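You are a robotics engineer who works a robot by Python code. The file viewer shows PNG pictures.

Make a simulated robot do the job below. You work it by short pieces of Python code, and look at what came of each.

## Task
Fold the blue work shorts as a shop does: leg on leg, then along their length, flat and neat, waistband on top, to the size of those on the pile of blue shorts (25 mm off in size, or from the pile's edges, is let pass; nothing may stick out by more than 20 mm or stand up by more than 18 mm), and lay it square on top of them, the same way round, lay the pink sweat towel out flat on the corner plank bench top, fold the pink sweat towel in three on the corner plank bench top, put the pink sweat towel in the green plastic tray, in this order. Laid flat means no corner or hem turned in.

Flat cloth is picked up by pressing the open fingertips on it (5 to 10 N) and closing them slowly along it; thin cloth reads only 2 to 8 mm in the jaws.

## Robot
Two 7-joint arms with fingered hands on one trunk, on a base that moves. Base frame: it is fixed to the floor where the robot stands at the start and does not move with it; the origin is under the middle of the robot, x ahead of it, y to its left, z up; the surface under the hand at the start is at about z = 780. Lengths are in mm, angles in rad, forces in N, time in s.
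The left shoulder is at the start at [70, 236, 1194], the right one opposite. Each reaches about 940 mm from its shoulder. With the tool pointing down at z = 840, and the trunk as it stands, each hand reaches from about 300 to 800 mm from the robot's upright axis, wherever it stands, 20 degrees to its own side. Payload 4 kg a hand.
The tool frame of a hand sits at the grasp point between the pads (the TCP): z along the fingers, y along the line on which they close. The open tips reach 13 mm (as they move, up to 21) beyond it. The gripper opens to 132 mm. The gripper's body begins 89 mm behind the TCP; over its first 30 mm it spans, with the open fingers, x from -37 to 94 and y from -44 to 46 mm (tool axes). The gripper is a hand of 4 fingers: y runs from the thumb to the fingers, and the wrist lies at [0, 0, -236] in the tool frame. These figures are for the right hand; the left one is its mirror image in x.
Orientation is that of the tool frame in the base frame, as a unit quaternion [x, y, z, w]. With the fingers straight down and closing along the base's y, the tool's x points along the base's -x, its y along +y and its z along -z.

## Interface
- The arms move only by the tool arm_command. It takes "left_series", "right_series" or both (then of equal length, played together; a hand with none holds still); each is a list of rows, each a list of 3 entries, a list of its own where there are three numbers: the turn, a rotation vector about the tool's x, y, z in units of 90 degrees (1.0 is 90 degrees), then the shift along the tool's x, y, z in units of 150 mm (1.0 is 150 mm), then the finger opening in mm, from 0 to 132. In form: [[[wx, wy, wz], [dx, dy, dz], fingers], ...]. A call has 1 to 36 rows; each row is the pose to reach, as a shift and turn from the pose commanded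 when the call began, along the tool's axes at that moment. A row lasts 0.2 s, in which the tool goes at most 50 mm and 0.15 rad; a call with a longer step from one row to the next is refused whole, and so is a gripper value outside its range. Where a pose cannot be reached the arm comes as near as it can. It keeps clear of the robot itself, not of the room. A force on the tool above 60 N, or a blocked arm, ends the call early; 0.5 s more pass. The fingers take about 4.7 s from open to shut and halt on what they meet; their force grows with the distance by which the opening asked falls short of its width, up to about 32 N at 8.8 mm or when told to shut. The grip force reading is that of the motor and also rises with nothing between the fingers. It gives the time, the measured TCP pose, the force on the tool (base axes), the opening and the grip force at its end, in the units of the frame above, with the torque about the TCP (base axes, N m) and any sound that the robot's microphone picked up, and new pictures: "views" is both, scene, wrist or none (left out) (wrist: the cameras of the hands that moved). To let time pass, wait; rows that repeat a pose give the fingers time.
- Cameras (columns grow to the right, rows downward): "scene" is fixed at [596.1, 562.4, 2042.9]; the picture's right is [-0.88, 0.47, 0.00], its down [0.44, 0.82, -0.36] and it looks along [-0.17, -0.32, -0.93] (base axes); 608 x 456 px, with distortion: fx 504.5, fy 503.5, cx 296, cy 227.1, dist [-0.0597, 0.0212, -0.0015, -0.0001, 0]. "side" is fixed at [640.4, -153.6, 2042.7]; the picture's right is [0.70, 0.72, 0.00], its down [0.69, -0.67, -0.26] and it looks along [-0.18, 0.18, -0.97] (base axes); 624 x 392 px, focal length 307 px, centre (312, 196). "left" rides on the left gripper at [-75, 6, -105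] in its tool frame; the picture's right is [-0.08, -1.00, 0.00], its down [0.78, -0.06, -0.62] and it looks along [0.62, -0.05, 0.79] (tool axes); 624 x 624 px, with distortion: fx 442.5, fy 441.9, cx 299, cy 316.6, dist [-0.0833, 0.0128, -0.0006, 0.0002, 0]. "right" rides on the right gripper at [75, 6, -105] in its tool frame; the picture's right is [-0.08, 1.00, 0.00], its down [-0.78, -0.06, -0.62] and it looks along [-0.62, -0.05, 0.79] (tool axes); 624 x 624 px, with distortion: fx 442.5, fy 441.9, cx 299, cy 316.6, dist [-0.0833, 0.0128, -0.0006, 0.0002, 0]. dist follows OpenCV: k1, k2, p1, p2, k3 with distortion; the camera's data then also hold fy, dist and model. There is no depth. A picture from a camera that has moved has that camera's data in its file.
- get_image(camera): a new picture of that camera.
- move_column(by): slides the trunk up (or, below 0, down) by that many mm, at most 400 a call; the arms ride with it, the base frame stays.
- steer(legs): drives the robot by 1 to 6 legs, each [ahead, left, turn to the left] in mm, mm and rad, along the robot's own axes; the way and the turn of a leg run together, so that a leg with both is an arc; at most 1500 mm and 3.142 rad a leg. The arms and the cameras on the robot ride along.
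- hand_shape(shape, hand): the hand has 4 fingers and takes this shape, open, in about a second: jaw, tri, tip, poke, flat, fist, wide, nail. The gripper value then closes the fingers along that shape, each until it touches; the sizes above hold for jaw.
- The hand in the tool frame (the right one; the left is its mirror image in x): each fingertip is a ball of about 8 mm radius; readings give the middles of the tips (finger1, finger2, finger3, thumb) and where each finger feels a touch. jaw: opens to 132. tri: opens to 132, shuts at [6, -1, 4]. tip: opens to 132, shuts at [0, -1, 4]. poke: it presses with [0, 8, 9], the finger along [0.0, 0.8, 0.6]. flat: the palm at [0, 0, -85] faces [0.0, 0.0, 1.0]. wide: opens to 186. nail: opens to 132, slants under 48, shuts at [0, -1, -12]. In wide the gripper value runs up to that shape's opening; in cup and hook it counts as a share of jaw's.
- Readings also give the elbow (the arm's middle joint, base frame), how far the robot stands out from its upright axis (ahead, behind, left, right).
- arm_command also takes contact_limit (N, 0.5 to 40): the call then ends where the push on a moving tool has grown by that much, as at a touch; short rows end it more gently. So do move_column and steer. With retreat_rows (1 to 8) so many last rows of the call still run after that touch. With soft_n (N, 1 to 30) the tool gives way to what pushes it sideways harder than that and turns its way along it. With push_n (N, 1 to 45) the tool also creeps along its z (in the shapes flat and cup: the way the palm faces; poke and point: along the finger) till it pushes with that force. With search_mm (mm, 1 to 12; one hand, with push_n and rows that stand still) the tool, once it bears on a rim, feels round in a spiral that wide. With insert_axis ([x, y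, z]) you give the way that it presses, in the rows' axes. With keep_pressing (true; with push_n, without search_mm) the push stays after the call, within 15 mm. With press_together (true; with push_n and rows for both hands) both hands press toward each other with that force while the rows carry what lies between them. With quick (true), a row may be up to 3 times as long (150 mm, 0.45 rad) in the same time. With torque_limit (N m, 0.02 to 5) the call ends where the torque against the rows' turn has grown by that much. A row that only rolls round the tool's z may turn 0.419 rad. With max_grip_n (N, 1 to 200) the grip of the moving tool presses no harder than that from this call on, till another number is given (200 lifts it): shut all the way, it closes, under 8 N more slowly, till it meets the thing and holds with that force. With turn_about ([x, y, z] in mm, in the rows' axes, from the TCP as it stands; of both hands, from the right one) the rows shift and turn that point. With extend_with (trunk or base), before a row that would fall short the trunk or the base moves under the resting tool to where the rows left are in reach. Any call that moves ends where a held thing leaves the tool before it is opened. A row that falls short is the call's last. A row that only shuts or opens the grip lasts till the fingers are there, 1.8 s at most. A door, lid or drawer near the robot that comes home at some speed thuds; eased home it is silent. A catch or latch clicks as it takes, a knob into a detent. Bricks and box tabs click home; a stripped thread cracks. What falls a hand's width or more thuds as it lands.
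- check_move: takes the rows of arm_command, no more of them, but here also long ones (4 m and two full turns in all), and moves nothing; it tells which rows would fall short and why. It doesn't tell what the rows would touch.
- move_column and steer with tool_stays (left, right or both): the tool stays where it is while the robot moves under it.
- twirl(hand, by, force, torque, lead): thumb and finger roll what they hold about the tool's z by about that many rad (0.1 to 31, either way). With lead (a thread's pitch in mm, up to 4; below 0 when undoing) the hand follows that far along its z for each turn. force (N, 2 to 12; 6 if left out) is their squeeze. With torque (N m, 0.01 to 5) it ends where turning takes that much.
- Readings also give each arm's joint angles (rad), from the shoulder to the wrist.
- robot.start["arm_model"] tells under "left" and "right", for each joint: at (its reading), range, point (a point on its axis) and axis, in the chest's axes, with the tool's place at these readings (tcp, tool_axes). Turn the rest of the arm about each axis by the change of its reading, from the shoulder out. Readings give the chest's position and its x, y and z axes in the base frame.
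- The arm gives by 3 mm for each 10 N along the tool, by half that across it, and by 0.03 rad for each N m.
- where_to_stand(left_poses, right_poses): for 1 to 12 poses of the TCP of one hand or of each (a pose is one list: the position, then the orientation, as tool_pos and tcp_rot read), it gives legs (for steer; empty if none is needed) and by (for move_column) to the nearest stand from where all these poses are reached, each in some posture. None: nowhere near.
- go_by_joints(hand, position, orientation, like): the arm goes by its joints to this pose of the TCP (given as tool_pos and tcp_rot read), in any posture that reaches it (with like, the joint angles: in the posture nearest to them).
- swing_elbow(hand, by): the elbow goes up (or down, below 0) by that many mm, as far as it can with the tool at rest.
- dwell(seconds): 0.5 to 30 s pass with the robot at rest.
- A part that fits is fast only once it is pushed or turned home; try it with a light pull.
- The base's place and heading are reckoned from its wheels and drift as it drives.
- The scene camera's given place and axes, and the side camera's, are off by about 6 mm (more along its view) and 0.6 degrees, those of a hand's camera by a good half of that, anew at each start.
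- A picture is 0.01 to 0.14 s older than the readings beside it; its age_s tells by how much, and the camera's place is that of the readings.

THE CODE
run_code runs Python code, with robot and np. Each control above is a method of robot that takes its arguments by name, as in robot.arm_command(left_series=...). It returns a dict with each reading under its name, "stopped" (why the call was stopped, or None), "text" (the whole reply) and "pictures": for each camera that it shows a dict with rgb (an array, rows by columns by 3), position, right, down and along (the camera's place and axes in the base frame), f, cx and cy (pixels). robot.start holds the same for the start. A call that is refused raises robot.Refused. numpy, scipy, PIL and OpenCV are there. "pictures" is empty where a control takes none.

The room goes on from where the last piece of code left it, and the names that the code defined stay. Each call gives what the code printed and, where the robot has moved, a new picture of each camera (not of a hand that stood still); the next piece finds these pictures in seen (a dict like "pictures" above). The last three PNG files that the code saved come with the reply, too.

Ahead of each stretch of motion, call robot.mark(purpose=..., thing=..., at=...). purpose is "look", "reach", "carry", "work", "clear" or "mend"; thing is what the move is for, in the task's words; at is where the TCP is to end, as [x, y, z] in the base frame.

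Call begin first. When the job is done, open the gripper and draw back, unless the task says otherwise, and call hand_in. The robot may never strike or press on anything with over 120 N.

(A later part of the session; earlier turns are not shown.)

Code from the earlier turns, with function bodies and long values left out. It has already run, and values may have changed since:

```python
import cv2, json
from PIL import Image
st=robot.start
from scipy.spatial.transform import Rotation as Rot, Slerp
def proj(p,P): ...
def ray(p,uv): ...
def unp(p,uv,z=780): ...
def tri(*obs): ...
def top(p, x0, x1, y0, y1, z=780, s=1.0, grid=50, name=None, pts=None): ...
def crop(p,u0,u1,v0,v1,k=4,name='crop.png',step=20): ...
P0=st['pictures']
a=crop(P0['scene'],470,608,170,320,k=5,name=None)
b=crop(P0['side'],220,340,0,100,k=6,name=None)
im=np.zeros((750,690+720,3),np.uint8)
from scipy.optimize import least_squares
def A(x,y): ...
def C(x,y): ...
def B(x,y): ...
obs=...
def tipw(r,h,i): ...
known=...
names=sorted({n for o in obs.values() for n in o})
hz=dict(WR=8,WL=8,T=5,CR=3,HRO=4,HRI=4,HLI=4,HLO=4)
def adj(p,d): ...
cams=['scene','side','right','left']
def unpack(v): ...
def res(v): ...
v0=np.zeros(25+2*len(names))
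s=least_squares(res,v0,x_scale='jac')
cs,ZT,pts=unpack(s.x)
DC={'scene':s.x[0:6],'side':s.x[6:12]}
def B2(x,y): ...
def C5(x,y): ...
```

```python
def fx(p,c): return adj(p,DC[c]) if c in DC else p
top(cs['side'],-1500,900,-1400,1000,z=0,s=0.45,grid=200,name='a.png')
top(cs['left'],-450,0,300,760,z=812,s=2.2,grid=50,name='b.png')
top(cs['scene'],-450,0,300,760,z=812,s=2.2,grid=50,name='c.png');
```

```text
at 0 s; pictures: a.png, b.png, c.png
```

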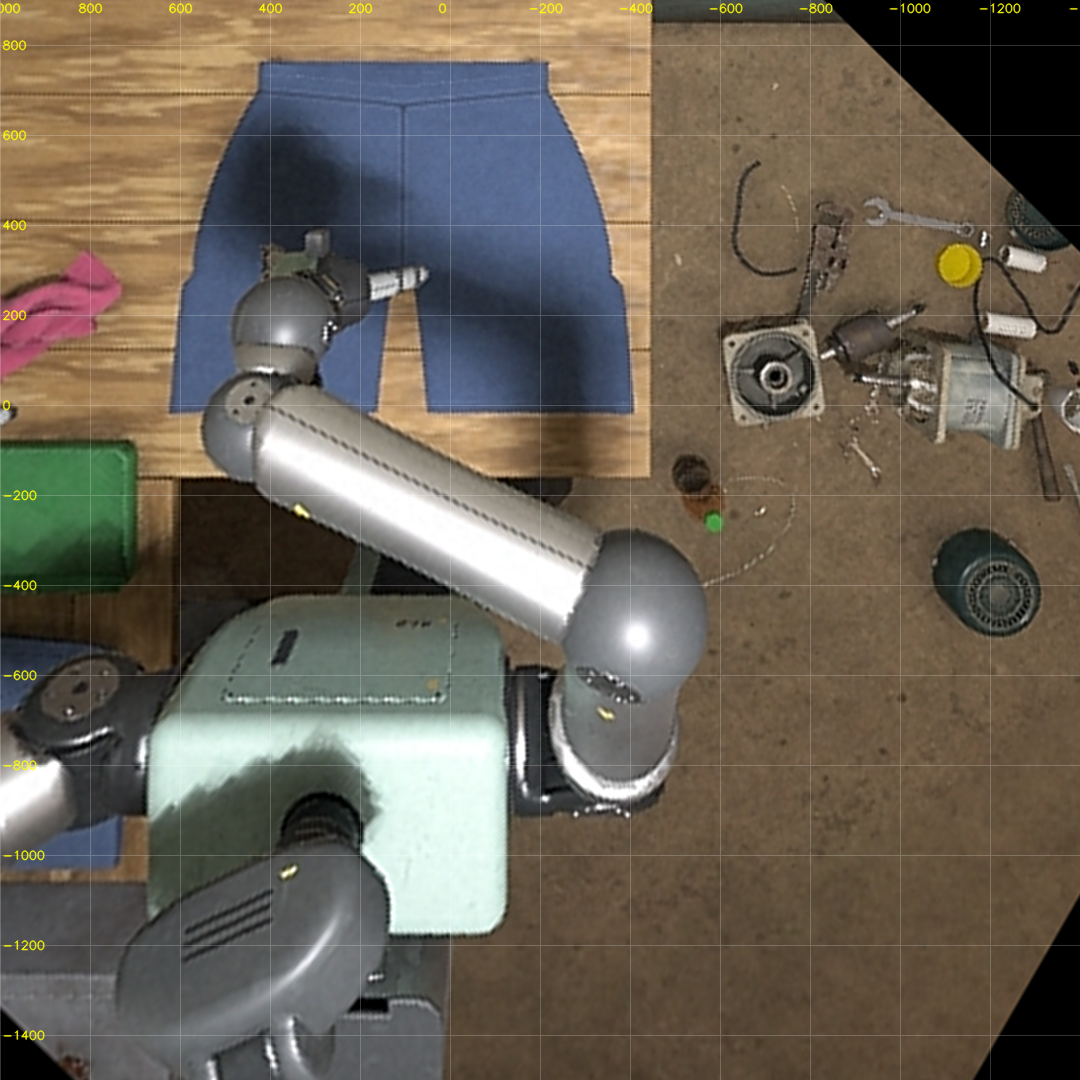

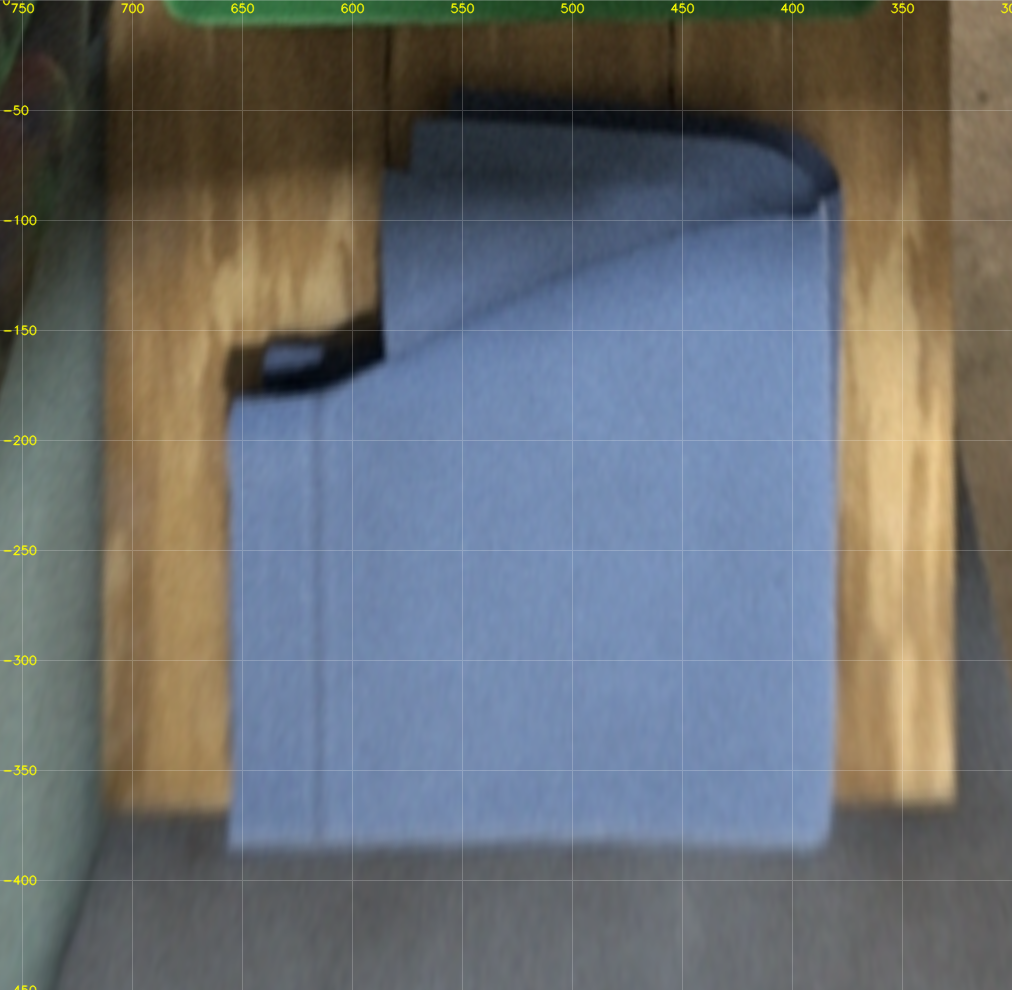

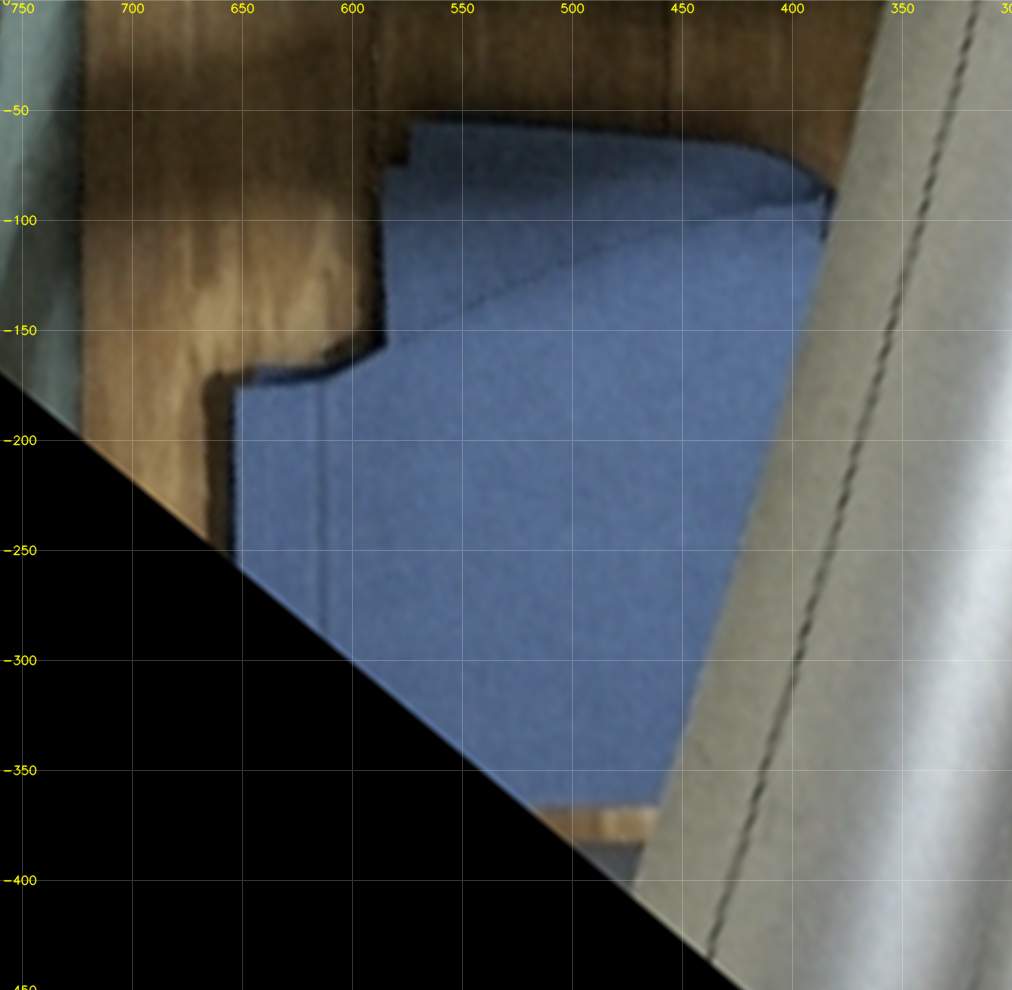

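```python
import time
last=dict(st)
CMD={h:(np.array(st[h+'_tool_pos'],float),Rot.from_quat(st[h+'_tcp_rot'])) for h in('left','right')}
GR={'left':132.,'right':132.}
RD=Rot.from_quat([0,1,0,0])
def ori(yaw=0,lean=(0,0)):
    # yaw in degrees about the vertical; lean = where the fingers point (degrees toward base +x, +y)
    lx,ly=np.radians(lean); 
    return Rot.from_rotvec([ly,-lx,0])*Rot.from_euler('z',yaw,degrees=True)*RD
def rows(h,poses):
    p0,R0=CMD[h]; out=[]
    for p,R,g in poses:
        w=(R0.inv()*R).as_rotvec()
        if out:
            pw=np.array(out[-1][0])*np.pi/2; n=np.linalg.norm(w)
            if n>1e-6:
                w2=w*(n-2*np.pi)/n
                if np.linalg.norm(w2-pw)<np.linalg.norm(w-pw): w=w2
        out.append([list(map(float,w/(np.pi/2))),list(map(float,R0.inv().apply(np.array(p,float)-p0)/150)),float(g)])
    return out
def virt(poses,base=(0,0,0),dz=0):
    # poses as they would be for a robot standing at base with the trunk dz higher
    bx,by,bh=last['robot x, y, heading']
    T=Rot.from_euler('z',bh-np.radians(base[2]))
    return [(T.apply(np.array(p,float)-[base[0],base[1],dz])+[bx,by,0],T*R,g) for p,R,g in poses]
def chk(L=None,R=None,base=None,dz=0):
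    kw={}
    if L: kw['left_series']=rows('left',virt(L,base,dz) if base is not None else L)
    if R: kw['right_series']=rows('right',virt(R,base,dz) if base is not None else R)
    try: return robot.check_move(**kw)['text']
    except robot.Refused as e: return 'REFUSED '+str(e)
def arc(x,y0,h,n=8,z0=792,yaw=0,lean=lambda s:(0,0)):
    out=[(np.array([x,y0,z0+100]),ori(yaw,lean(0)),60)]
    for s in np.linspace(0,1,n+1):
        out.append((np.array([x,y0*np.cos(np.pi*s),z0+h*np.sin(np.pi*s)]),ori(yaw,lean(s)),60))
    return out
print('R far, L near',chk(L=arc(260,305,250),R=arc(695,185,150,lean=lambda s:(25*(1-s),0))))
print('L far, R near',chk(R=arc(260,305,250),L=arc(695,185,150,lean=lambda s:(25*s,0))))
```

```text
R far, L near left hand would fall short: row 1, 2, 3, 4, 5, 6, 7, 8, 9, 10 (row 1: joint 4, 5 at its end (1 is at the shoulder); short by 139.0 mm and 0.0 rad; no clear posture reaches the last pose from here; it does with the base 0.0 mm ahead and -200.0 to the left; it does with the tool turned by [-0.367, 0.367, 0.0] rad about the base axes; with extend_with the robot looks for a place from which the rows are in reach)
right hand would fall short: row 1, 2, 3, 4, 6, 7, 8, 9, 10 (row 1: joint 2 at its end (1 is at the shoulder); short by 60.0 mm and 0.087 rad; another posture of the arm reaches the last pose; with extend_with the robot looks for a place from which the rows are in reach)
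left fingertips at the last pose, as now bent (base frame): [[281.0, -232.0, 788.0], [258.0, -232.0, 788.0], [235.0, -232.0, 788.0], [258.0, -382.0, 789.0]]
right fingertips at the last pose, as now bent (base frame): [[671.0, -112.0, 788.0], [694.0, -112.0, 788.0], [717.0, -112.0, 788.0], [694.0, -261.0, 789.0]]
L far, R near left hand would fall short: row 1, 2, 3, 4, 5, 6, 7, 8, 9, 10 (row 1: joint 1, 2 at its end (1 is at the shoulder); short by 130.0 mm and 0.0 rad; no clear posture reaches the last pose from here; it does with the base 0.0 mm ahead and -100.0 to the left; it does with the tool turned by [-0.175, -0.192, -0.07] rad about the base axes; with extend_with the robot looks for a place from which the rows are in reach)
right hand would fall short: row 1, 2, 3, 4, 7, 8, 9, 10 (row 1: the arm would meet the robot's body; short by 148.0 mm and 0.0 rad; the last pose is in reach with the trunk moved by 50.0 mm; with extend_with the robot looks for a place from which the rows are in reach)
left fingertips at the last pose, as now bent (base frame): [[716.0, -113.0, 799.0], [695.0, -113.0, 789.0], [675.0, -113.0, 779.0], [695.0, -263.0, 790.0]]
right fingertips at the last pose, as now bent (base frame): [[236.0, -231.0, 787.0], [259.0, -232.0, 787.0], [282.0, -232.0, 787.0], [259.0, -381.0, 788.0]]
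at 0 s; pictures: scene, side
```

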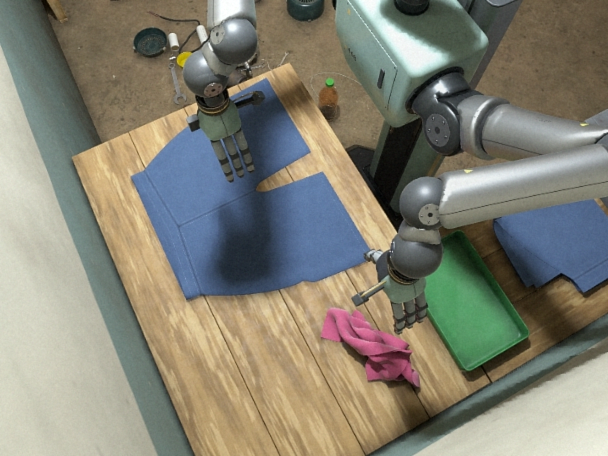

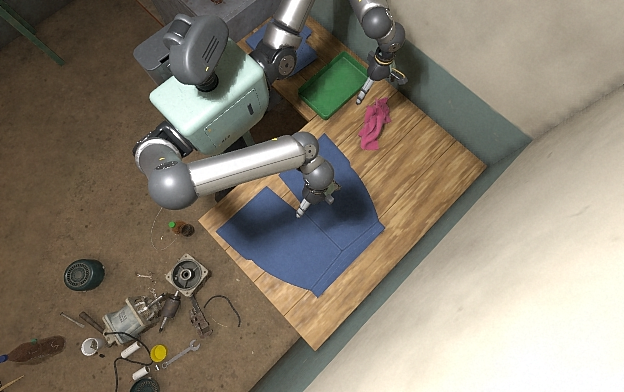

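```python
AM=st['arm_model']
def skew(a): return np.array([[0,-a[2],a[1]],[a[2],0,-a[0]],[-a[1],a[0],0]])
MD={}
for h in('left','right'):
    m=AM[h]; ax=np.array(m['axis'],float); ax/=np.linalg.norm(ax,axis=1)[:,None]
    MD[h]=dict(q0=np.array(m['at']),lo=np.array(m['range'])[:,0],hi=np.array(m['range'])[:,1],pt=np.array(m['point'],float),ax=ax,K=[skew(a) for a in ax],tcp=np.array(m['tcp'],float),R=Rot.from_matrix(np.array(m['tool_axes']).T).as_matrix())
def fk(h,q):
    m=MD[h]; R=np.eye(3); t=np.zeros(3); P=[];Ax=[]
    for i in range(7):
        P.append(R@m['pt'][i]+t); Ax.append(R@m['ax'][i])
        d=q[i]-m['q0'][i]; K=m['K'][i]; Ri=np.eye(3)+np.sin(d)*K+(1-np.cos(d))*K@K
        t=t+R@(m['pt'][i]-Ri@m['pt'][i]); R=R@Ri
    return R@m['tcp']+t,R@m['R'],np.array(P),np.array(Ax)
def ik(h,p,Rm,q,it=60,mar=0.04):
    m=MD[h]; q=np.array(q,float); lo=m['lo']+mar; hi=m['hi']-mar
    for k in range(it):
        x,R,P,Ax=fk(h,q)
        e=np.r_[(p-x)/300,cv2.Rodrigues(Rm@R.T)[0].ravel()]
        if np.linalg.norm(e)<1e-3: break
        J=np.r_[np.cross(Ax,x-P).T/300,Ax.T]
        free=np.ones(7,bool)
        for _ in range(4):
            Jf=J*free; dq=Jf.T@np.linalg.solve(Jf@Jf.T+2e-3*np.eye(6),e)
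            bad=((q<=lo+1e-6)&(dq<0))|((q>=hi-1e-6)&(dq>0))
            if not bad.any(): break
            free&=~bad
        n=np.abs(dq).max()
        q=np.clip(q+dq*min(1,.4/max(n,1e-9)),lo,hi)
    return q,np.linalg.norm(e)
def tochest(p,R,base=(0,0,0),cz=1194):
    T=Rot.from_euler('z',-base[2],degrees=True)
    return T.apply(np.array(p,float)-[base[0],base[1],cz]),(T*R).as_matrix()
rng=np.random.default_rng(0)
def sols(h,p,R,base=(0,0,0),cz=1194,n=25):
    pc,Rc=tochest(p,R,base,cz); out=[]
    for k in range(n):
        q,e=ik(h,pc,Rc,rng.uniform(MD[h]['lo'],MD[h]['hi']) if k else MD[h]['q0'])
        if e<3e-3: out.append(q)
    return out
for h in('left','right'):
    x,R,P,Ax=fk(h,np.array([0,0,0,0,0,0,0.])); print(h,x.round(),R.round(2),P.round(),Ax.round(2))
t0=time.time()
for h,p in[('left',(260,305,792)),('left',(260,-305,792)),('left',(695,185,792)),('right',(260,305,792)),('right',(450,-270,792)),('left',(450,-20,792))]:
    S=sols(h,p,ori()); print(h,p,len(S))
    for q in sorted(S,key=lambda q:q[2])[::max(1,len(S)//5)]: print('   ',q.round(2),'elbow',fk(h,q)[2][3].round())
print(time.time()-t0)
```

```text
left [  69.  235. -942.] [[ 0.  1.  0.]
 [ 1. -0.  0.]
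 [ 0.  0. -1.]] [[  67.  160.    1.]
 [  67.  233.    1.]
 [  67.  234. -103.]
 [  99.  234. -347.]
 [  69.  235. -627.]
 [  69.  235. -705.]
 [  69.  235. -760.]] [[ 0. -1. -0.]
 [ 1.  0.  0.]
 [-0. -0.  1.]
 [ 0. -1. -0.]
 [ 1.  0.  0.]
 [-0. -1. -0.]
 [-0. -0.  1.]]
right [  69. -236. -942.] [[ 0.  1.  0.]
 [ 1. -0.  0.]
 [ 0.  0. -1.]] [[  67. -164.    0.]
 [  67. -238.    0.]
 [  67. -237. -104.]
 [  99. -237. -347.]
 [  69. -236. -627.]
 [  69. -236. -706.]
 [  69. -236. -761.]] [[ 0. -1. -0.]
 [-1. -0. -0.]
 [ 0.  0. -1.]
 [ 0. -1. -0.]
 [-1. -0. -0.]
 [ 0. -1. -0.]
 [ 0.  0. -1.]]
left (260, 305, 792) 0
left (260, -305, 792) 0
left (695, 185, 792) 16
    [ 1.64  0.09 -2.4   0.74 -0.99  0.63 -2.33] elbow [416. 243.   2.]
    [ 0.91 -0.08 -0.26  0.79  0.89 -1.77  0.91] elbow [ 359.  199. -186.]
    [ 1.15  0.07 -0.14  0.38 -1.33 -1.41  2.89] elbow [ 397.  252. -111.]
    [ 1.   -0.    0.14  0.62 -1.15 -1.7   2.65] elbow [ 377.  236. -159.]
    [ 1.25 -0.23  0.37  0.25  1.36 -1.14  0.32] elbow [400. 167. -80.]
    [ 1.68 -0.23  2.53  0.8   0.88  0.68 -0.77] elbow [410. 170.  14.]
right (260, 305, 792) 0
right (450, -270, 792) 5
    [ 1.93  0.77 -2.39  2.01 -0.97  0.01  1.14] elbow [ 322. -465.   72.]
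    [ 1.39  0.94 -1.63  1.96 -1.42 -0.17  1.01] elbow [ 294. -499.  -42.]
    [-1.06  2.53  0.49  2.03 -0.73  0.08  1.22] elbow [ 335. -426.  119.]
    [-1.11  2.46  0.59  2.02 -0.82  0.05  1.18] elbow [ 330. -443.  101.]
    [-1.11  2.46  0.59  2.02 -0.82  0.05  1.18] elbow [ 330. -443.  101.]
left (450, -20, 792) 3
    [ 1.54  0.13 -1.82  1.67 -1.32 -0.05 -1.61] elbow [415. 250. -16.]
    [ 1.48  0.15 -1.74  1.65 -1.39 -0.1  -1.64] elbow [413. 254. -35.]
    [ 1.48  0.15 -1.74  1.65 -1.4  -0.11 -1.64] elbow [413. 254. -36.]
1.5906829833984375
at 0 s; pictures: none, as the robot has not moved
```

```python
def segd(a,b,c,d):
    u=b-a;v=d-c;w=a-c;A_=u@u;B_=u@v;C_=v@v;D=u@w;E=v@w;den=A_*C_-B_*B_
    s=np.clip((B_*E-C_*D)/den,0,1) if den>1e-6 else 0.
    t=np.clip((B_*s+E)/C_,0,1); s=np.clip((B_*t-D)/A_,0,1)
    return np.linalg.norm(w+s*u-t*v)
def caps(h,q):
    x,R,P,Ax=fk(h,q)
    return x,R,[(P[2],P[3],62),(P[3],P[4],55),(P[4],P[5],52),(P[5],x-40*R[:,2],55)]
def boxd(p,lo,hi):
    d=np.maximum(np.maximum(lo-p,p-hi),0); 
    return np.linalg.norm(d,axis=-1)+np.minimum(np.max(np.maximum(lo-p,p-hi),axis=-1),0)
TT=np.linspace(0,1,5)[:,None]
def bodyd(c):
    out=[]
    for i,(a,b,r) in enumerate(c):
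        pp=a+(b-a)*(TT if i else .4+.6*TT)
        out.append(min(boxd(pp,np.array([-130,-150,-160]),np.array([122,150,70])).min(),boxd(pp,np.array([-100,-110,70]),np.array([120,110,400])).min(),boxd(pp,np.array([-150,-70,-900]),np.array([20,70,0])).min())-r)
    return np.array(out)
def armd(c1,c2): return np.array([segd(a,b,c,d)-r-s for a,b,r in c1 for c,d,s in c2])
def bestpair(pl,pr,base,cz,grip,n=6,init=None):
    # returns least lean for both hands; grip=True keeps the closing line level
    T=Rot.from_euler('z',-base[2],degrees=True); Tm=T.inv().as_matrix()
    tg={'left':T.apply(np.array(pl,float)-[base[0],base[1],cz]),'right':T.apply(np.array(pr,float)-[base[0],base[1],cz])}
    def f(v):
        r=[];cc=[]
        for h,q in(('left',v[:7]),('right',v[7:])):
            x,R,c=caps(h,q); R=Tm@R; cc.append(c)
            r+=list((x-tg[h])/2)+[R[0,2]*3,(1+R[2,2])*3,R[2,1]*(40 if grip else 3),R[0,1]*6]+list(np.minimum(bodyd(c)-15,0)/3)
        r+=list(np.minimum(armd(*cc)-20,0)/3)
        return np.array(r)
    lo=np.r_[MD['left']['lo'],MD['right']['lo']]+.08; hi=np.r_[MD['left']['hi'],MD['right']['hi']]-.08
    best=None
    for k in range(n):
        v=np.r_[1.6,.5,-1.9,1.5,-1,0,-1.5,1.6,.5,-1.9,1.5,-1,0,1.5]+(rng.normal(0,.5,14) if k else 0)
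        s=least_squares(f,np.clip(v,lo+.01,hi-.01),bounds=(lo,hi),max_nfev=40)
        if best is None or s.cost<best.cost: best=s
    o=[]
    for h,q in(('left',best.x[:7]),('right',best.x[7:])):
        R=Tm@fk(h,q)[1]; o.append(np.degrees(np.arcsin(R[:2,2])).round())
    return round(best.cost,2),o,best.x.round(2)
t0=time.time()
for cz in (1194,1290):
  for base in [(0,0,0),(0,-80,15)]:
    print(cz,base)
    print('  RfarLnear grip',bestpair((265,305,792),(690,185,792),base,cz,True,2))
    print('  RfarLnear end ',bestpair((265,-295,800),(690,-180,800),base,cz,False,2))
  for base in [(0,0,0),(0,20,-10)]:
    print(cz,base)
    print('  LfarRnear grip',bestpair((690,185,792),(265,305,792),base,cz,True,2))
    print('  LfarRnear end ',bestpair((690,-180,800),(265,-295,800),base,cz,False,2))
print(time.time()-t0)
```

```text
1194 (0, 0, 0)
  RfarLnear grip (np.float64(1.71), [array([-8., -0.]), array([33.,  3.])], array([ 1.49,  1.25, -1.89,  2.43, -1.39, -0.18, -1.98,  0.97, -0.32,
       -0.98,  0.75, -0.45, -1.15,  2.92]))
  RfarLnear end  (np.float64(0.69), [array([ -4., -22.]), array([3., 1.])], array([ 1.12, -0.32, -1.54,  1.52, -1.3 , -0.44, -1.47,  1.59,  0.19,
       -2.06,  0.79, -1.18,  0.33,  0.67]))
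1194 (0, -80, 15)
  RfarLnear grip (np.float64(0.72), [array([-0.,  0.]), array([22.,  1.])], array([ 1.92,  1.07, -2.37,  2.29, -1.09, -0.17, -2.3 ,  1.05, -0.32,
       -0.63,  0.51, -0.37, -1.27,  2.8 ]))
  RfarLnear end  (np.float64(0.69), [array([ -2., -23.]), array([-0., -0.])], array([ 1.03, -0.32, -1.55,  1.66, -1.38, -0.5 , -1.58,  1.64,  0.48,
       -2.04,  1.11, -1.2 ,  0.25,  0.91]))
1194 (0, 0, 0)
  LfarRnear grip (np.float64(8.05), [array([ 2., -0.]), array([-35.,  25.])], array([ 1.49,  0.19, -1.81,  0.66, -1.32,  0.13,  0.5 ,  1.25, -0.32,
       -1.75,  1.14, -0.97,  0.44, -1.01]))
  LfarRnear end  (np.float64(1.05), [array([ 16., -19.]), array([-10.,   2.])], array([ 1.49, -0.32, -2.06,  0.58, -0.78,  0.26, -2.  ,  1.5 ,  1.24,
       -1.86,  2.43, -1.39, -0.11,  1.17]))
1194 (0, 20, -10)
  LfarRnear grip (np.float64(11.44), [array([ 0., -0.]), array([-33.,  35.])], array([ 1.62,  0.46, -2.06,  1.02, -1.19,  0.27, -2.36,  1.13, -0.32,
       -1.72,  1.19, -0.93,  0.4 , -1.  ]))
  LfarRnear end  (np.float64(0.4), [array([ 13., -11.]), array([-0.,  0.])], array([ 1.45, -0.32, -1.92,  0.32, -1.06,  0.2 , -2.2 ,  1.6 ,  1.07,
       -1.96,  2.43, -1.32, -0.26,  1.15]))
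1290 (0, 0, 0)
  RfarLnear grip (np.float64(2.61), [array([-1.,  0.]), array([39.,  7.])], array([ 1.27,  1.23, -2.04,  2.3 , -1.03, -0.55, -2.2 ,  0.9 , -0.32,
       -1.27,  0.57, -0.22, -0.82, -0.25]))
  RfarLnear end  (np.float64(0.52), [array([  0., -19.]), array([4., 1.])], array([ 0.77, -0.32, -1.48,  1.32, -1.24, -0.8 , -1.82,  1.37,  0.12,
       -1.95,  0.55, -1.11,  0.2 ,  0.53]))
1290 (0, -80, 15)
  RfarLnear grip (np.float64(1.59), [array([-0.,  0.]), array([31.,  4.])], array([ 1.39,  1.08, -2.04,  2.09, -1.04, -0.37, -2.48,  0.96, -0.32,
       -0.94,  0.39, -0.19, -0.93,  2.8 ]))
  RfarLnear end  (np.float64(0.44), [array([  2., -18.]), array([1., 0.])], array([ 0.78, -0.32, -1.6 ,  1.45, -1.31, -0.75, -1.85,  1.34,  0.45,
       -1.76,  0.89, -1.2 ,  0.01,  0.72]))
1290 (0, 0, 0)
  LfarRnear grip (np.float64(9.81), [array([ 5., -0.]), array([-30.,  28.])], array([ 1.36,  0.13, -1.98,  0.55, -1.08,  0.21, -2.6 ,  1.  , -0.32,
       -1.72,  0.97, -0.97,  0.24, -1.18]))
  LfarRnear end  (np.float64(1.3), [array([ 24., -17.]), array([-0., -0.])], array([ 1.09, -0.32, -1.3 ,  0.38, -0.67, -0.43, -2.83,  1.25,  1.2 ,
       -2.  ,  2.34, -1.08, -0.57,  1.02]))
1290 (0, 20, -10)
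  LfarRnear grip (np.float64(9.49), [array([ 3., -0.]), array([31., 27.])], array([ 1.42,  0.43, -2.02,  0.91, -1.04,  0.16, -2.4 ,  0.79, -0.32,
       -2.09,  1.55, -0.16, -1.22,  0.07]))
  LfarRnear end  (np.float64(0.71), [array([ 18., -13.]), array([-0., -0.])], array([ 1.23, -0.32, -1.7 ,  0.21, -0.86, -0.08, -2.43,  1.57,  0.93,
       -2.32,  2.24, -0.95, -0.43,  1.  ]))
14.765986204147339
at 0 s; pictures: none, as the robot has not moved
```

```python
def gam(im,g=.5): return (255*(im/255.)**g).astype(np.uint8)
Image.fromarray(gam(crop(P0['scene'],310,560,0,260,k=4,name=None))).save('a.png')
Image.fromarray(gam(crop(P0['side'],100,330,0,240,k=4,name=None))).save('b.png')
Image.fromarray(gam(crop(P0['left'],300,560,250,624,k=3,name=None),.7)).save('c.png')
def pq(p,R): return list(map(float,p))+list(map(float,R.as_quat()))
print(robot.where_to_stand(left_poses=[pq((265,305,792),ori())],right_poses=[pq((690,185,792),ori())])['text'])
print(robot.where_to_stand(left_poses=[pq((265,-295,800),ori())],right_poses=[pq((690,-180,800),ori())])['text'])
print(robot.where_to_stand(left_poses=[pq((265,-295,800),ori()),pq((265,305,792),ori())],right_poses=[pq((690,-180,800),ori()),pq((690,185,792),ori(0,(20,0)))])['text'])
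print(robot.where_to_stand(left_poses=[pq((-335,390,830),ori(90)),pq((-335,650,1100),ori(90))],right_poses=[pq((-110,390,830),ori(90)),pq((-110,650,1100),ori(90))])['text'])
```

```text
legs: [[75.0, 75.0, 0.0], [0.0, 0.0, 0.524]]
by: 0.0
legs: None
by: None
legs: None
by: None
legs: [[-150.0, 75.0, 0.0], [0.0, 0.0, 1.571]]
by: 0.0
at 0 s; pictures: scene, side, a.png, b.png, c.png
```

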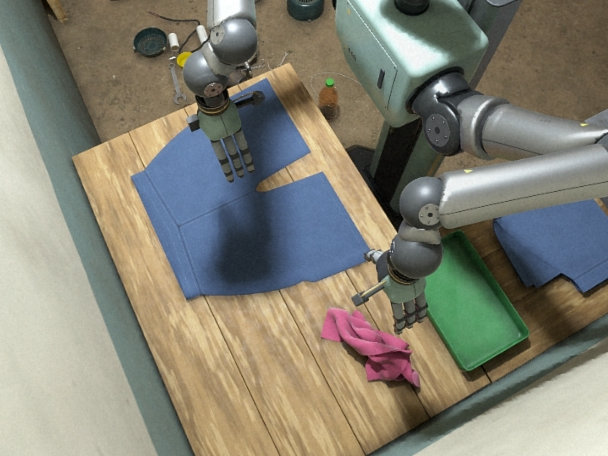

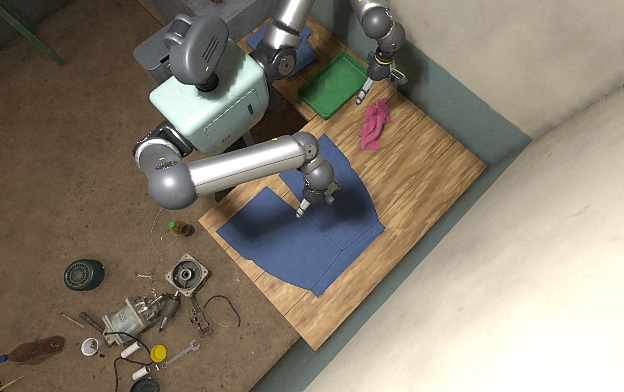

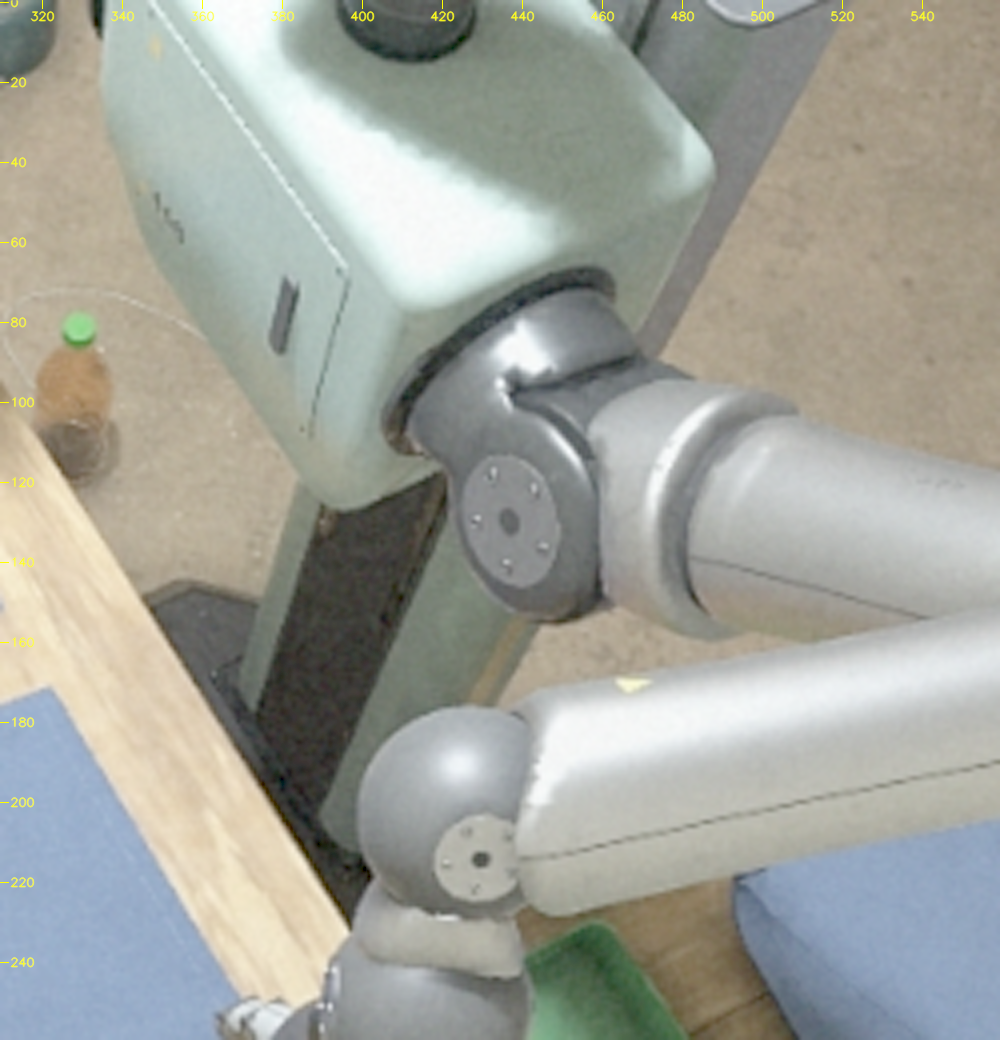

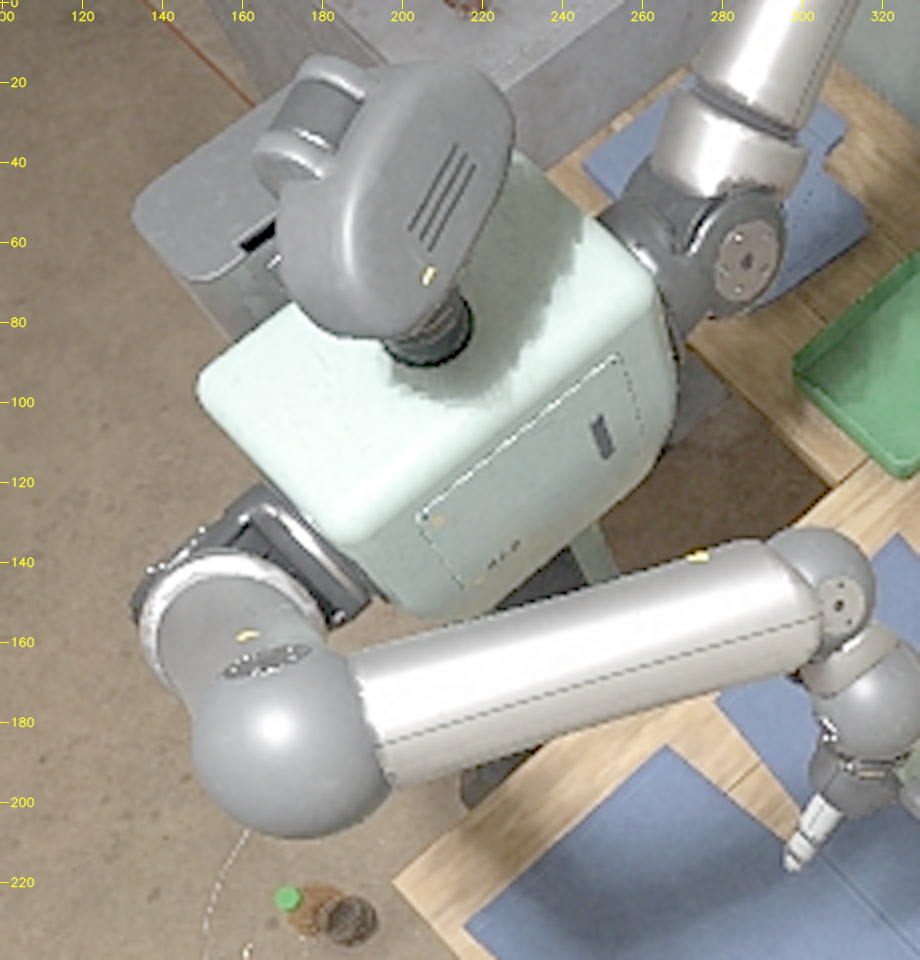

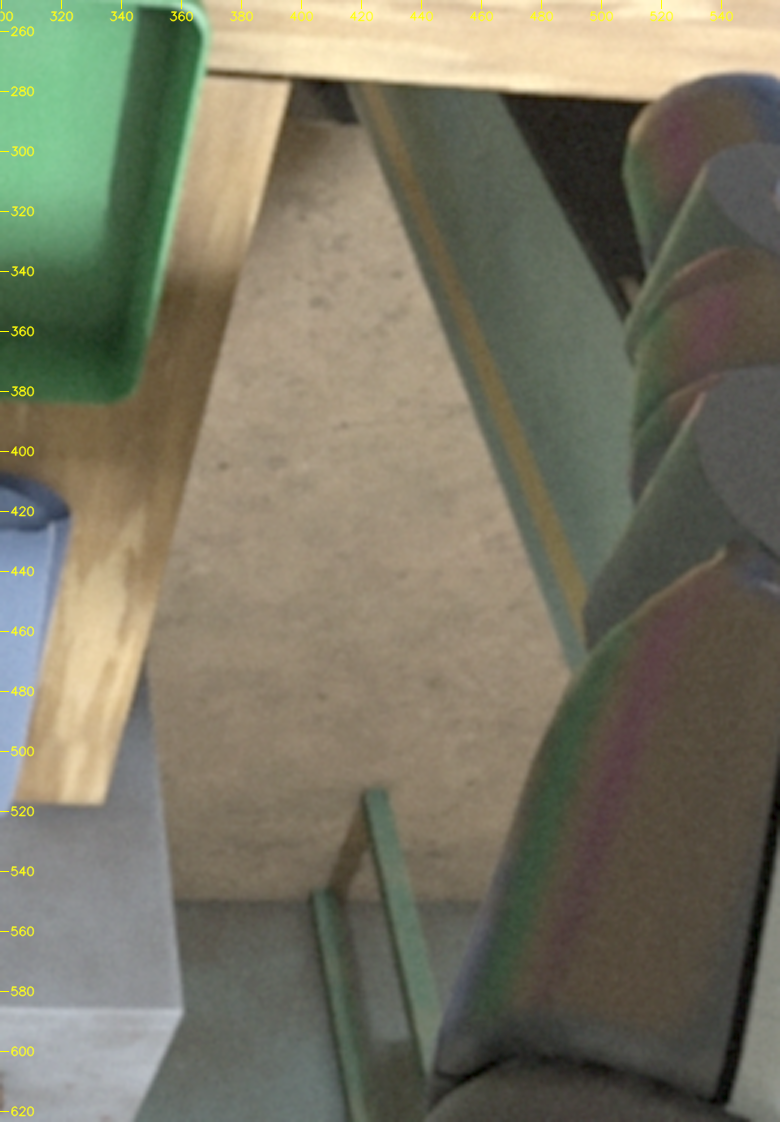

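```python
crop(P0['side'],130,340,0,90,k=6,name='a.png')
crop(P0['left'],60,400,480,624,k=4,name='b.png')
print('ring',tri((cs['left'],(282,616)),(cs['side'],(214,0))))
print('top corner',tri((cs['left'],(360,586)),(cs['side'],(222,24))))
for z in (800,900,950,1000): print(z,unp(cs['left'],[(360,586),(112,576)],z).round())
print('base',unp(cs['scene'],[(356,145),(346,149)],150).round(),unp(cs['side'],[(216,201)],150).round(),tri((cs['scene'],(356,145)),(cs['side'],(216,201))))
def bodyd(c):
    out=[]
    for i,(a,b,r) in enumerate(c):
        pp=a+(b-a)*(TT if i else .4+.6*TT)
        out.append(min(boxd(pp,np.array([-130,-150,-160]),np.array([122,150,70])).min(),boxd(pp,np.array([-60,-130,70]),np.array([120,130,330])).min())-r)
    return np.array(out)
t0=time.time()
for cz in (1220,1300):
  for base in [(40,-40,20),(60,-120,10),(60,-150,0),(0,-150,-10),(0,-100,-25)]:
    g=bestpair((265,305,792),(690,185,792),base,cz,True,1)[:2] if base[2]>=0 else None
    print(cz,base,'grip',g,'end',bestpair((265,-295,800),(690,-180,800),base,cz,False,1)[:2])
print(time.time()-t0)
```

```text
ring (array([-556.12135934,  398.09057407,  914.14833829]), [11.9, 11.9])
top corner (array([-379.64048946,  298.7743386 ,  937.78128039]), [17.3, 17.3])
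800 [[-732.  212.  800.]
 [-739.  810.  800.]]
900 [[-449.  271.  900.]
 [-454.  721.  900.]]
950 [[-308.  301.  950.]
 [-312.  677.  950.]]
1000 [[-166.  330. 1000.]
 [-169.  632. 1000.]]
base [[-130. -269.  150.]
 [ -83. -272.  150.]] [[-114. -262.  150.]] (array([-116.88876972, -261.71589926,  163.45154347]), [7.6, 7.6])
1220 (40, -40, 20) grip (np.float64(0.17), [array([-2.,  0.]), array([11.,  0.])]) end (np.float64(1.72), [array([  7., -35.]), array([0., 0.])])
1220 (60, -120, 10) grip (np.float64(2.34), [array([-2.,  0.]), array([36.,  6.])]) end (np.float64(0.26), [array([ -5., -13.]), array([-0., -0.])])
1220 (60, -150, 0) grip (np.float64(9.92), [array([-5., -0.]), array([43., 32.])]) end (np.float64(0.06), [array([-3., -5.]), array([2., 1.])])
1220 (0, -150, -10) grip None end (np.float64(0.71), [array([-2., -6.]), array([19., 10.])])
1220 (0, -100, -25) grip None end (np.float64(1.74), [array([  2., -16.]), array([29., 12.])])
1300 (40, -40, 20) grip (np.float64(0.39), [array([-5., -0.]), array([16.,  0.])]) end (np.float64(1.19), [array([  2., -30.]), array([0., 0.])])
1300 (60, -120, 10) grip (np.float64(3.77), [array([-0.,  0.]), array([39., 12.])]) end (np.float64(0.19), [array([ -2., -12.]), array([0., 0.])])
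1300 (60, -150, 0) grip (np.float64(64.43), [array([-28.,  -1.]), array([32., 44.])]) end (np.float64(0.01), [array([-1., -2.]), array([2., 1.])])
1300 (0, -150, -10) grip None end (np.float64(0.89), [array([-1., -7.]), array([22.,  9.])])
1300 (0, -100, -25) grip None end (np.float64(2.57), [array([ -8., -21.]), array([34., 12.])])
7.62695837020874
at 0 s; pictures: a.png, b.png
```

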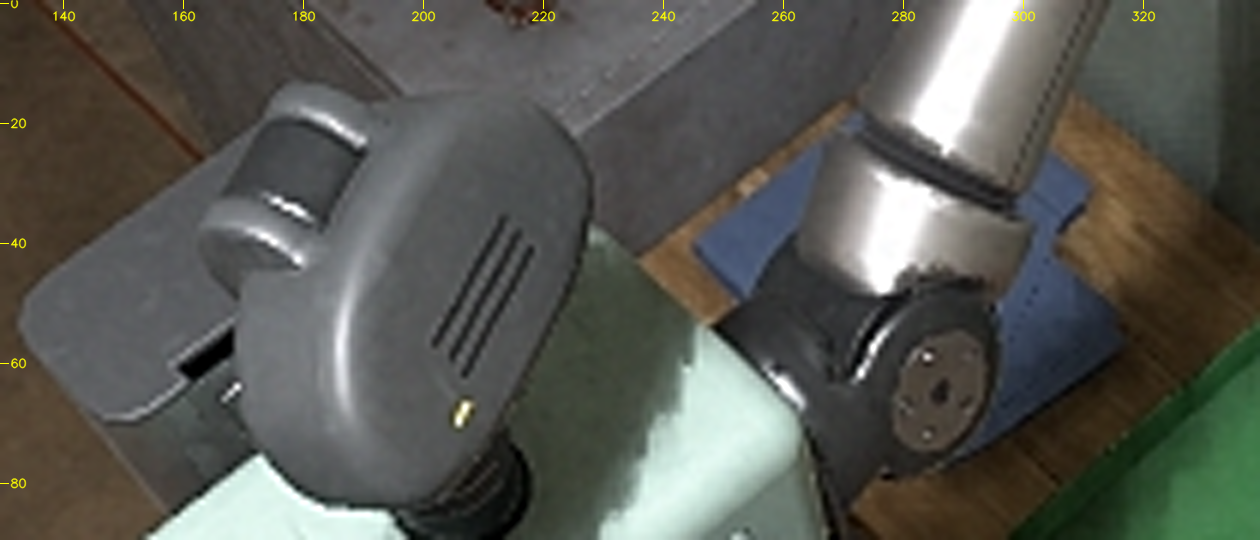

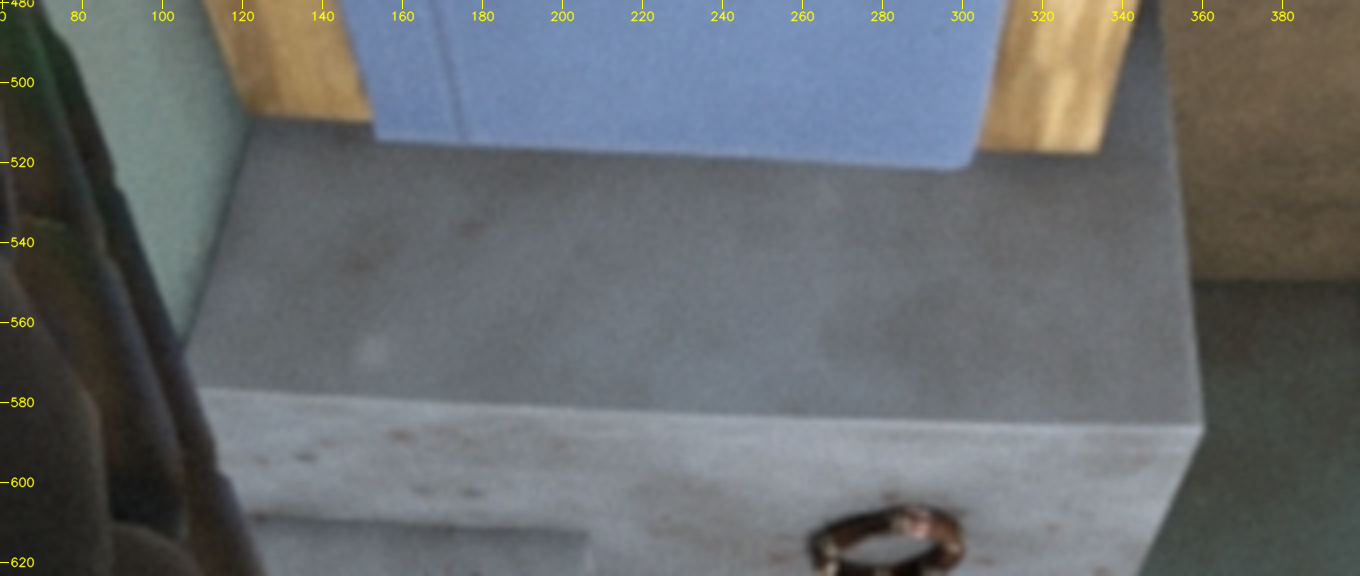

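```python
def probe(base):
    T=Rot.from_euler('z',base[2],degrees=True); o={}
    for h in('left','right'):
        o[h+'_poses']=[]
        for q in ([1.57,0,0,.65,0,0,0],[1.57,1.45,0,.65,0,0,0],[1.57,2.3,0,.65,0,0,0]):
            x,R,_,_=fk(h,np.array(q,float))
            o[h+'_poses'].append(pq(T.apply(x)+[base[0],base[1],1194],T*Rot.from_matrix(R)))
    return robot.where_to_stand(**o)['text'].replace('\n',' ')
t0=time.time()
for b in [(0,0,0),(75,75,30),(75,150,0),(0,150,0),(75,225,0),(0,0,-30),(0,75,-30),(75,75,-30),(0,-75,0),(75,-150,0),(0,-150,0),(-75,-150,0),(-150,-150,0),(0,-75,30),(-225,0,90),(-225,-75,90)]:
    print(b,probe(b),round(time.time()-t0))
```

```text
(0, 0, 0) legs: [] by: 200.0 0
(75, 75, 30) legs: [[75.0, 75.0, 0.0], [0.0, 0.0, 0.524]] by: 200.0 0
(75, 150, 0) legs: [[75.0, 150.0, 0.0]] by: 200.0 0
(0, 150, 0) legs: [[0.0, 150.0, 0.0]] by: 200.0 1
(75, 225, 0) legs: None by: None 1
(0, 0, -30) legs: [[0.0, 0.0, -0.524]] by: 200.0 1
(0, 75, -30) legs: [[0.0, 75.0, 0.0], [0.0, 0.0, -0.524]] by: 200.0 1
(75, 75, -30) legs: [[75.0, 75.0, 0.0], [0.0, 0.0, -0.524]] by: 200.0 1
(0, -75, 0) legs: None by: None 1
(75, -150, 0) legs: None by: None 1
(0, -150, 0) legs: None by: None 2
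(-75, -150, 0) legs: None by: None 2
(-150, -150, 0) legs: [[-150.0, -150.0, 0.0]] by: 200.0 2
(0, -75, 30) legs: None by: None 2
(-225, 0, 90) legs: [[-225.0, 0.0, 0.0], [0.0, 0.0, 1.571]] by: 200.0 2
(-225, -75, 90) legs: [[-225.0, -75.0, 0.0], [0.0, 0.0, 1.571]] by: 200.0 2
at 0 s; pictures: scene, side
```

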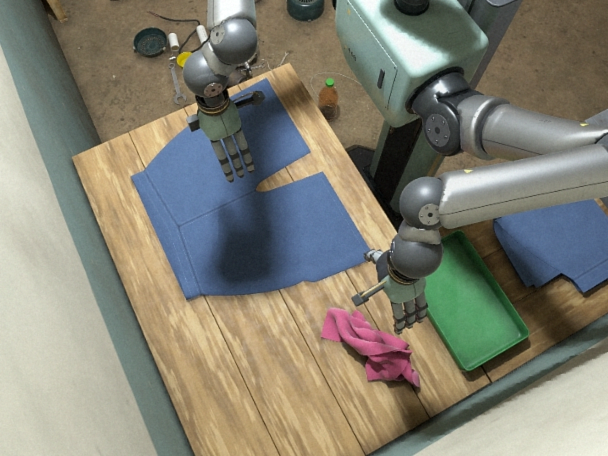

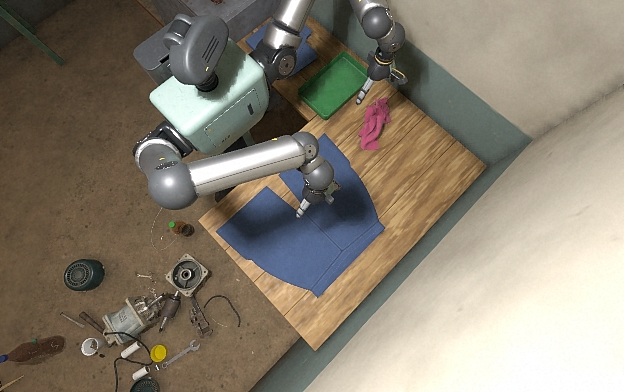

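```python
def caps(h,q):
    x,R,P,Ax=fk(h,q); sx=1 if h=='right' else -1
    return x,R,[(P[2],P[3],62),(P[3],P[4],55),(P[4],P[5],52),(P[5],x-40*R[:,2],50),(x+R@[30*sx,0,-140],x+R@[80*sx,6,-110],22)]
LO=np.r_[MD['left']['lo'],MD['right']['lo']]+.08; HI=np.r_[MD['left']['hi'],MD['right']['hi']]-.08
def pair(pl,Rl,pr,Rr,base,cz,v0,wl=(3,3,6),wr=(3,3,6),nf=50):
    T=Rot.from_euler('z',-base[2],degrees=True); Tm=T.inv().as_matrix()
    tg={'left':T.apply(np.array(pl,float)-[base[0],base[1],cz]),'right':T.apply(np.array(pr,float)-[base[0],base[1],cz])}
    Rt={'left':Rl.as_matrix(),'right':Rr.as_matrix()}; W={'left':np.array(wl),'right':np.array(wr)}
    def f(v):
        r=[];cc=[]
        for h,q in(('left',v[:7]),('right',v[7:])):
            x,R,c=caps(h,q); R=Tm@R; cc.append(c)
            r+=list((x-tg[h])/2)+list(cv2.Rodrigues(R@Rt[h].T)[0].ravel()*W[h])+list(np.minimum(bodyd(c)-15,0)/3)
        r+=list(np.minimum(armd(*cc)-20,0)/3)
        return np.array(r)
    s=least_squares(f,np.clip(v0,LO+.01,HI-.01),bounds=(LO,HI),max_nfev=nf)
    o=[]
    for h,q in(('left',s.x[:7]),('right',s.x[7:])):
        R=Tm@fk(h,q)[1]; o.append(np.degrees(np.arcsin(R[:2,2])).round().tolist())
    return round(float(s.cost),2),o,s.x.round(2)
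vg=np.array([1.5,.2,-1.9,.8,-1.2,.2,.8, 1.0,-.3,-1.5,1.6,-1.3,-.5,-1.7])
Y=ori(180)
for cz in (1230,1290):
  for base in [(30,150,0),(60,150,0),(30,150,10),(60,170,10)]:
    a=pair((690,170,792),Y,(270,290,792),Y,base,cz,vg,(40,10,6),(40,10,6))
    b=pair((690,0,965),Y,(270,0,1080),Y,base,cz,a[2])
    print(cz,base,'grip',a[:2],'apex',b[:2])
  for base in [(0,0,-30),(30,50,-30),(0,30,-20)]:
    b=pair((690,0,965),Y,(270,0,1080),Y,base,cz,b[2])
    c=pair((690,-160,800),Y,(270,-280,800),Y,base,cz,b[2])
    print(cz,base,'apex',b[:2],'end',c[:2])
print(a[2],b[2],c[2])
```

```text
1230 (30, 150, 0) grip (0.16, [[3.0, -0.0], [-0.0, 0.0]]) apex (1.05, [[8.0, -12.0], [-21.0, -10.0]])
1230 (60, 150, 0) grip (0.28, [[0.0, -0.0], [-4.0, 0.0]]) apex (1.53, [[6.0, -9.0], [-27.0, -16.0]])
1230 (30, 150, 10) grip (3.52, [[14.0, -2.0], [1.0, 0.0]]) apex (2.92, [[17.0, -21.0], [-32.0, -17.0]])
1230 (60, 170, 10) grip (1.66, [[10.0, -1.0], [1.0, 0.0]]) apex (4.38, [[15.0, -21.0], [-43.0, -20.0]])
1230 (0, 0, -30) apex (0.0, [[-0.0, 0.0], [0.0, 0.0]]) end (0.0, [[0.0, -0.0], [-0.0, -0.0]])
1230 (30, 50, -30) apex (0.0, [[0.0, -0.0], [-0.0, -0.0]]) end (0.0, [[-0.0, 0.0], [-0.0, 0.0]])
1230 (0, 30, -20) apex (0.0, [[0.0, -0.0], [0.0, 0.0]]) end (0.07, [[5.0, -5.0], [-0.0, -0.0]])
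1290 (30, 150, 0) grip (0.09, [[2.0, -0.0], [0.0, 0.0]]) apex (1.2, [[9.0, -12.0], [-23.0, -11.0]])
1290 (60, 150, 0) grip (0.04, [[0.0, -0.0], [-1.0, 0.0]]) apex (1.65, [[7.0, -9.0], [-28.0, -16.0]])
1290 (30, 150, 10) grip (4.09, [[15.0, -2.0], [1.0, 0.0]]) apex (3.01, [[19.0, -20.0], [-32.0, -17.0]])
1290 (60, 170, 10) grip (2.33, [[12.0, -1.0], [0.0, 0.0]]) apex (4.18, [[16.0, -21.0], [-42.0, -20.0]])
1290 (0, 0, -30) apex (0.0, [[-0.0, 0.0], [0.0, 0.0]]) end (0.0, [[1.0, -0.0], [-0.0, -0.0]])
1290 (30, 50, -30) apex (0.0, [[0.0, -0.0], [-0.0, -0.0]]) end (0.0, [[1.0, -1.0], [-0.0, -0.0]])
1290 (0, 30, -20) apex (0.0, [[0.0, -0.0], [0.0, 0.0]]) end (0.16, [[8.0, -7.0], [-0.0, -0.0]])
[ 1.34 -0.32 -2.04  0.61 -1.01  0.04  0.82  1.21 -0.17 -1.94  1.86 -1.39
 -0.43 -0.91] [ 1.74  0.34 -2.03  1.04 -1.3   0.34  1.06  2.17 -0.03 -1.63  2.21 -1.13
  0.43 -1.18] [ 1.31 -0.2  -2.15  0.25 -0.97  0.38  1.03  1.55  0.69 -2.22  2.12 -0.99
 -0.34 -2.16]
at 0 s; pictures: none, as the robot has not moved
```

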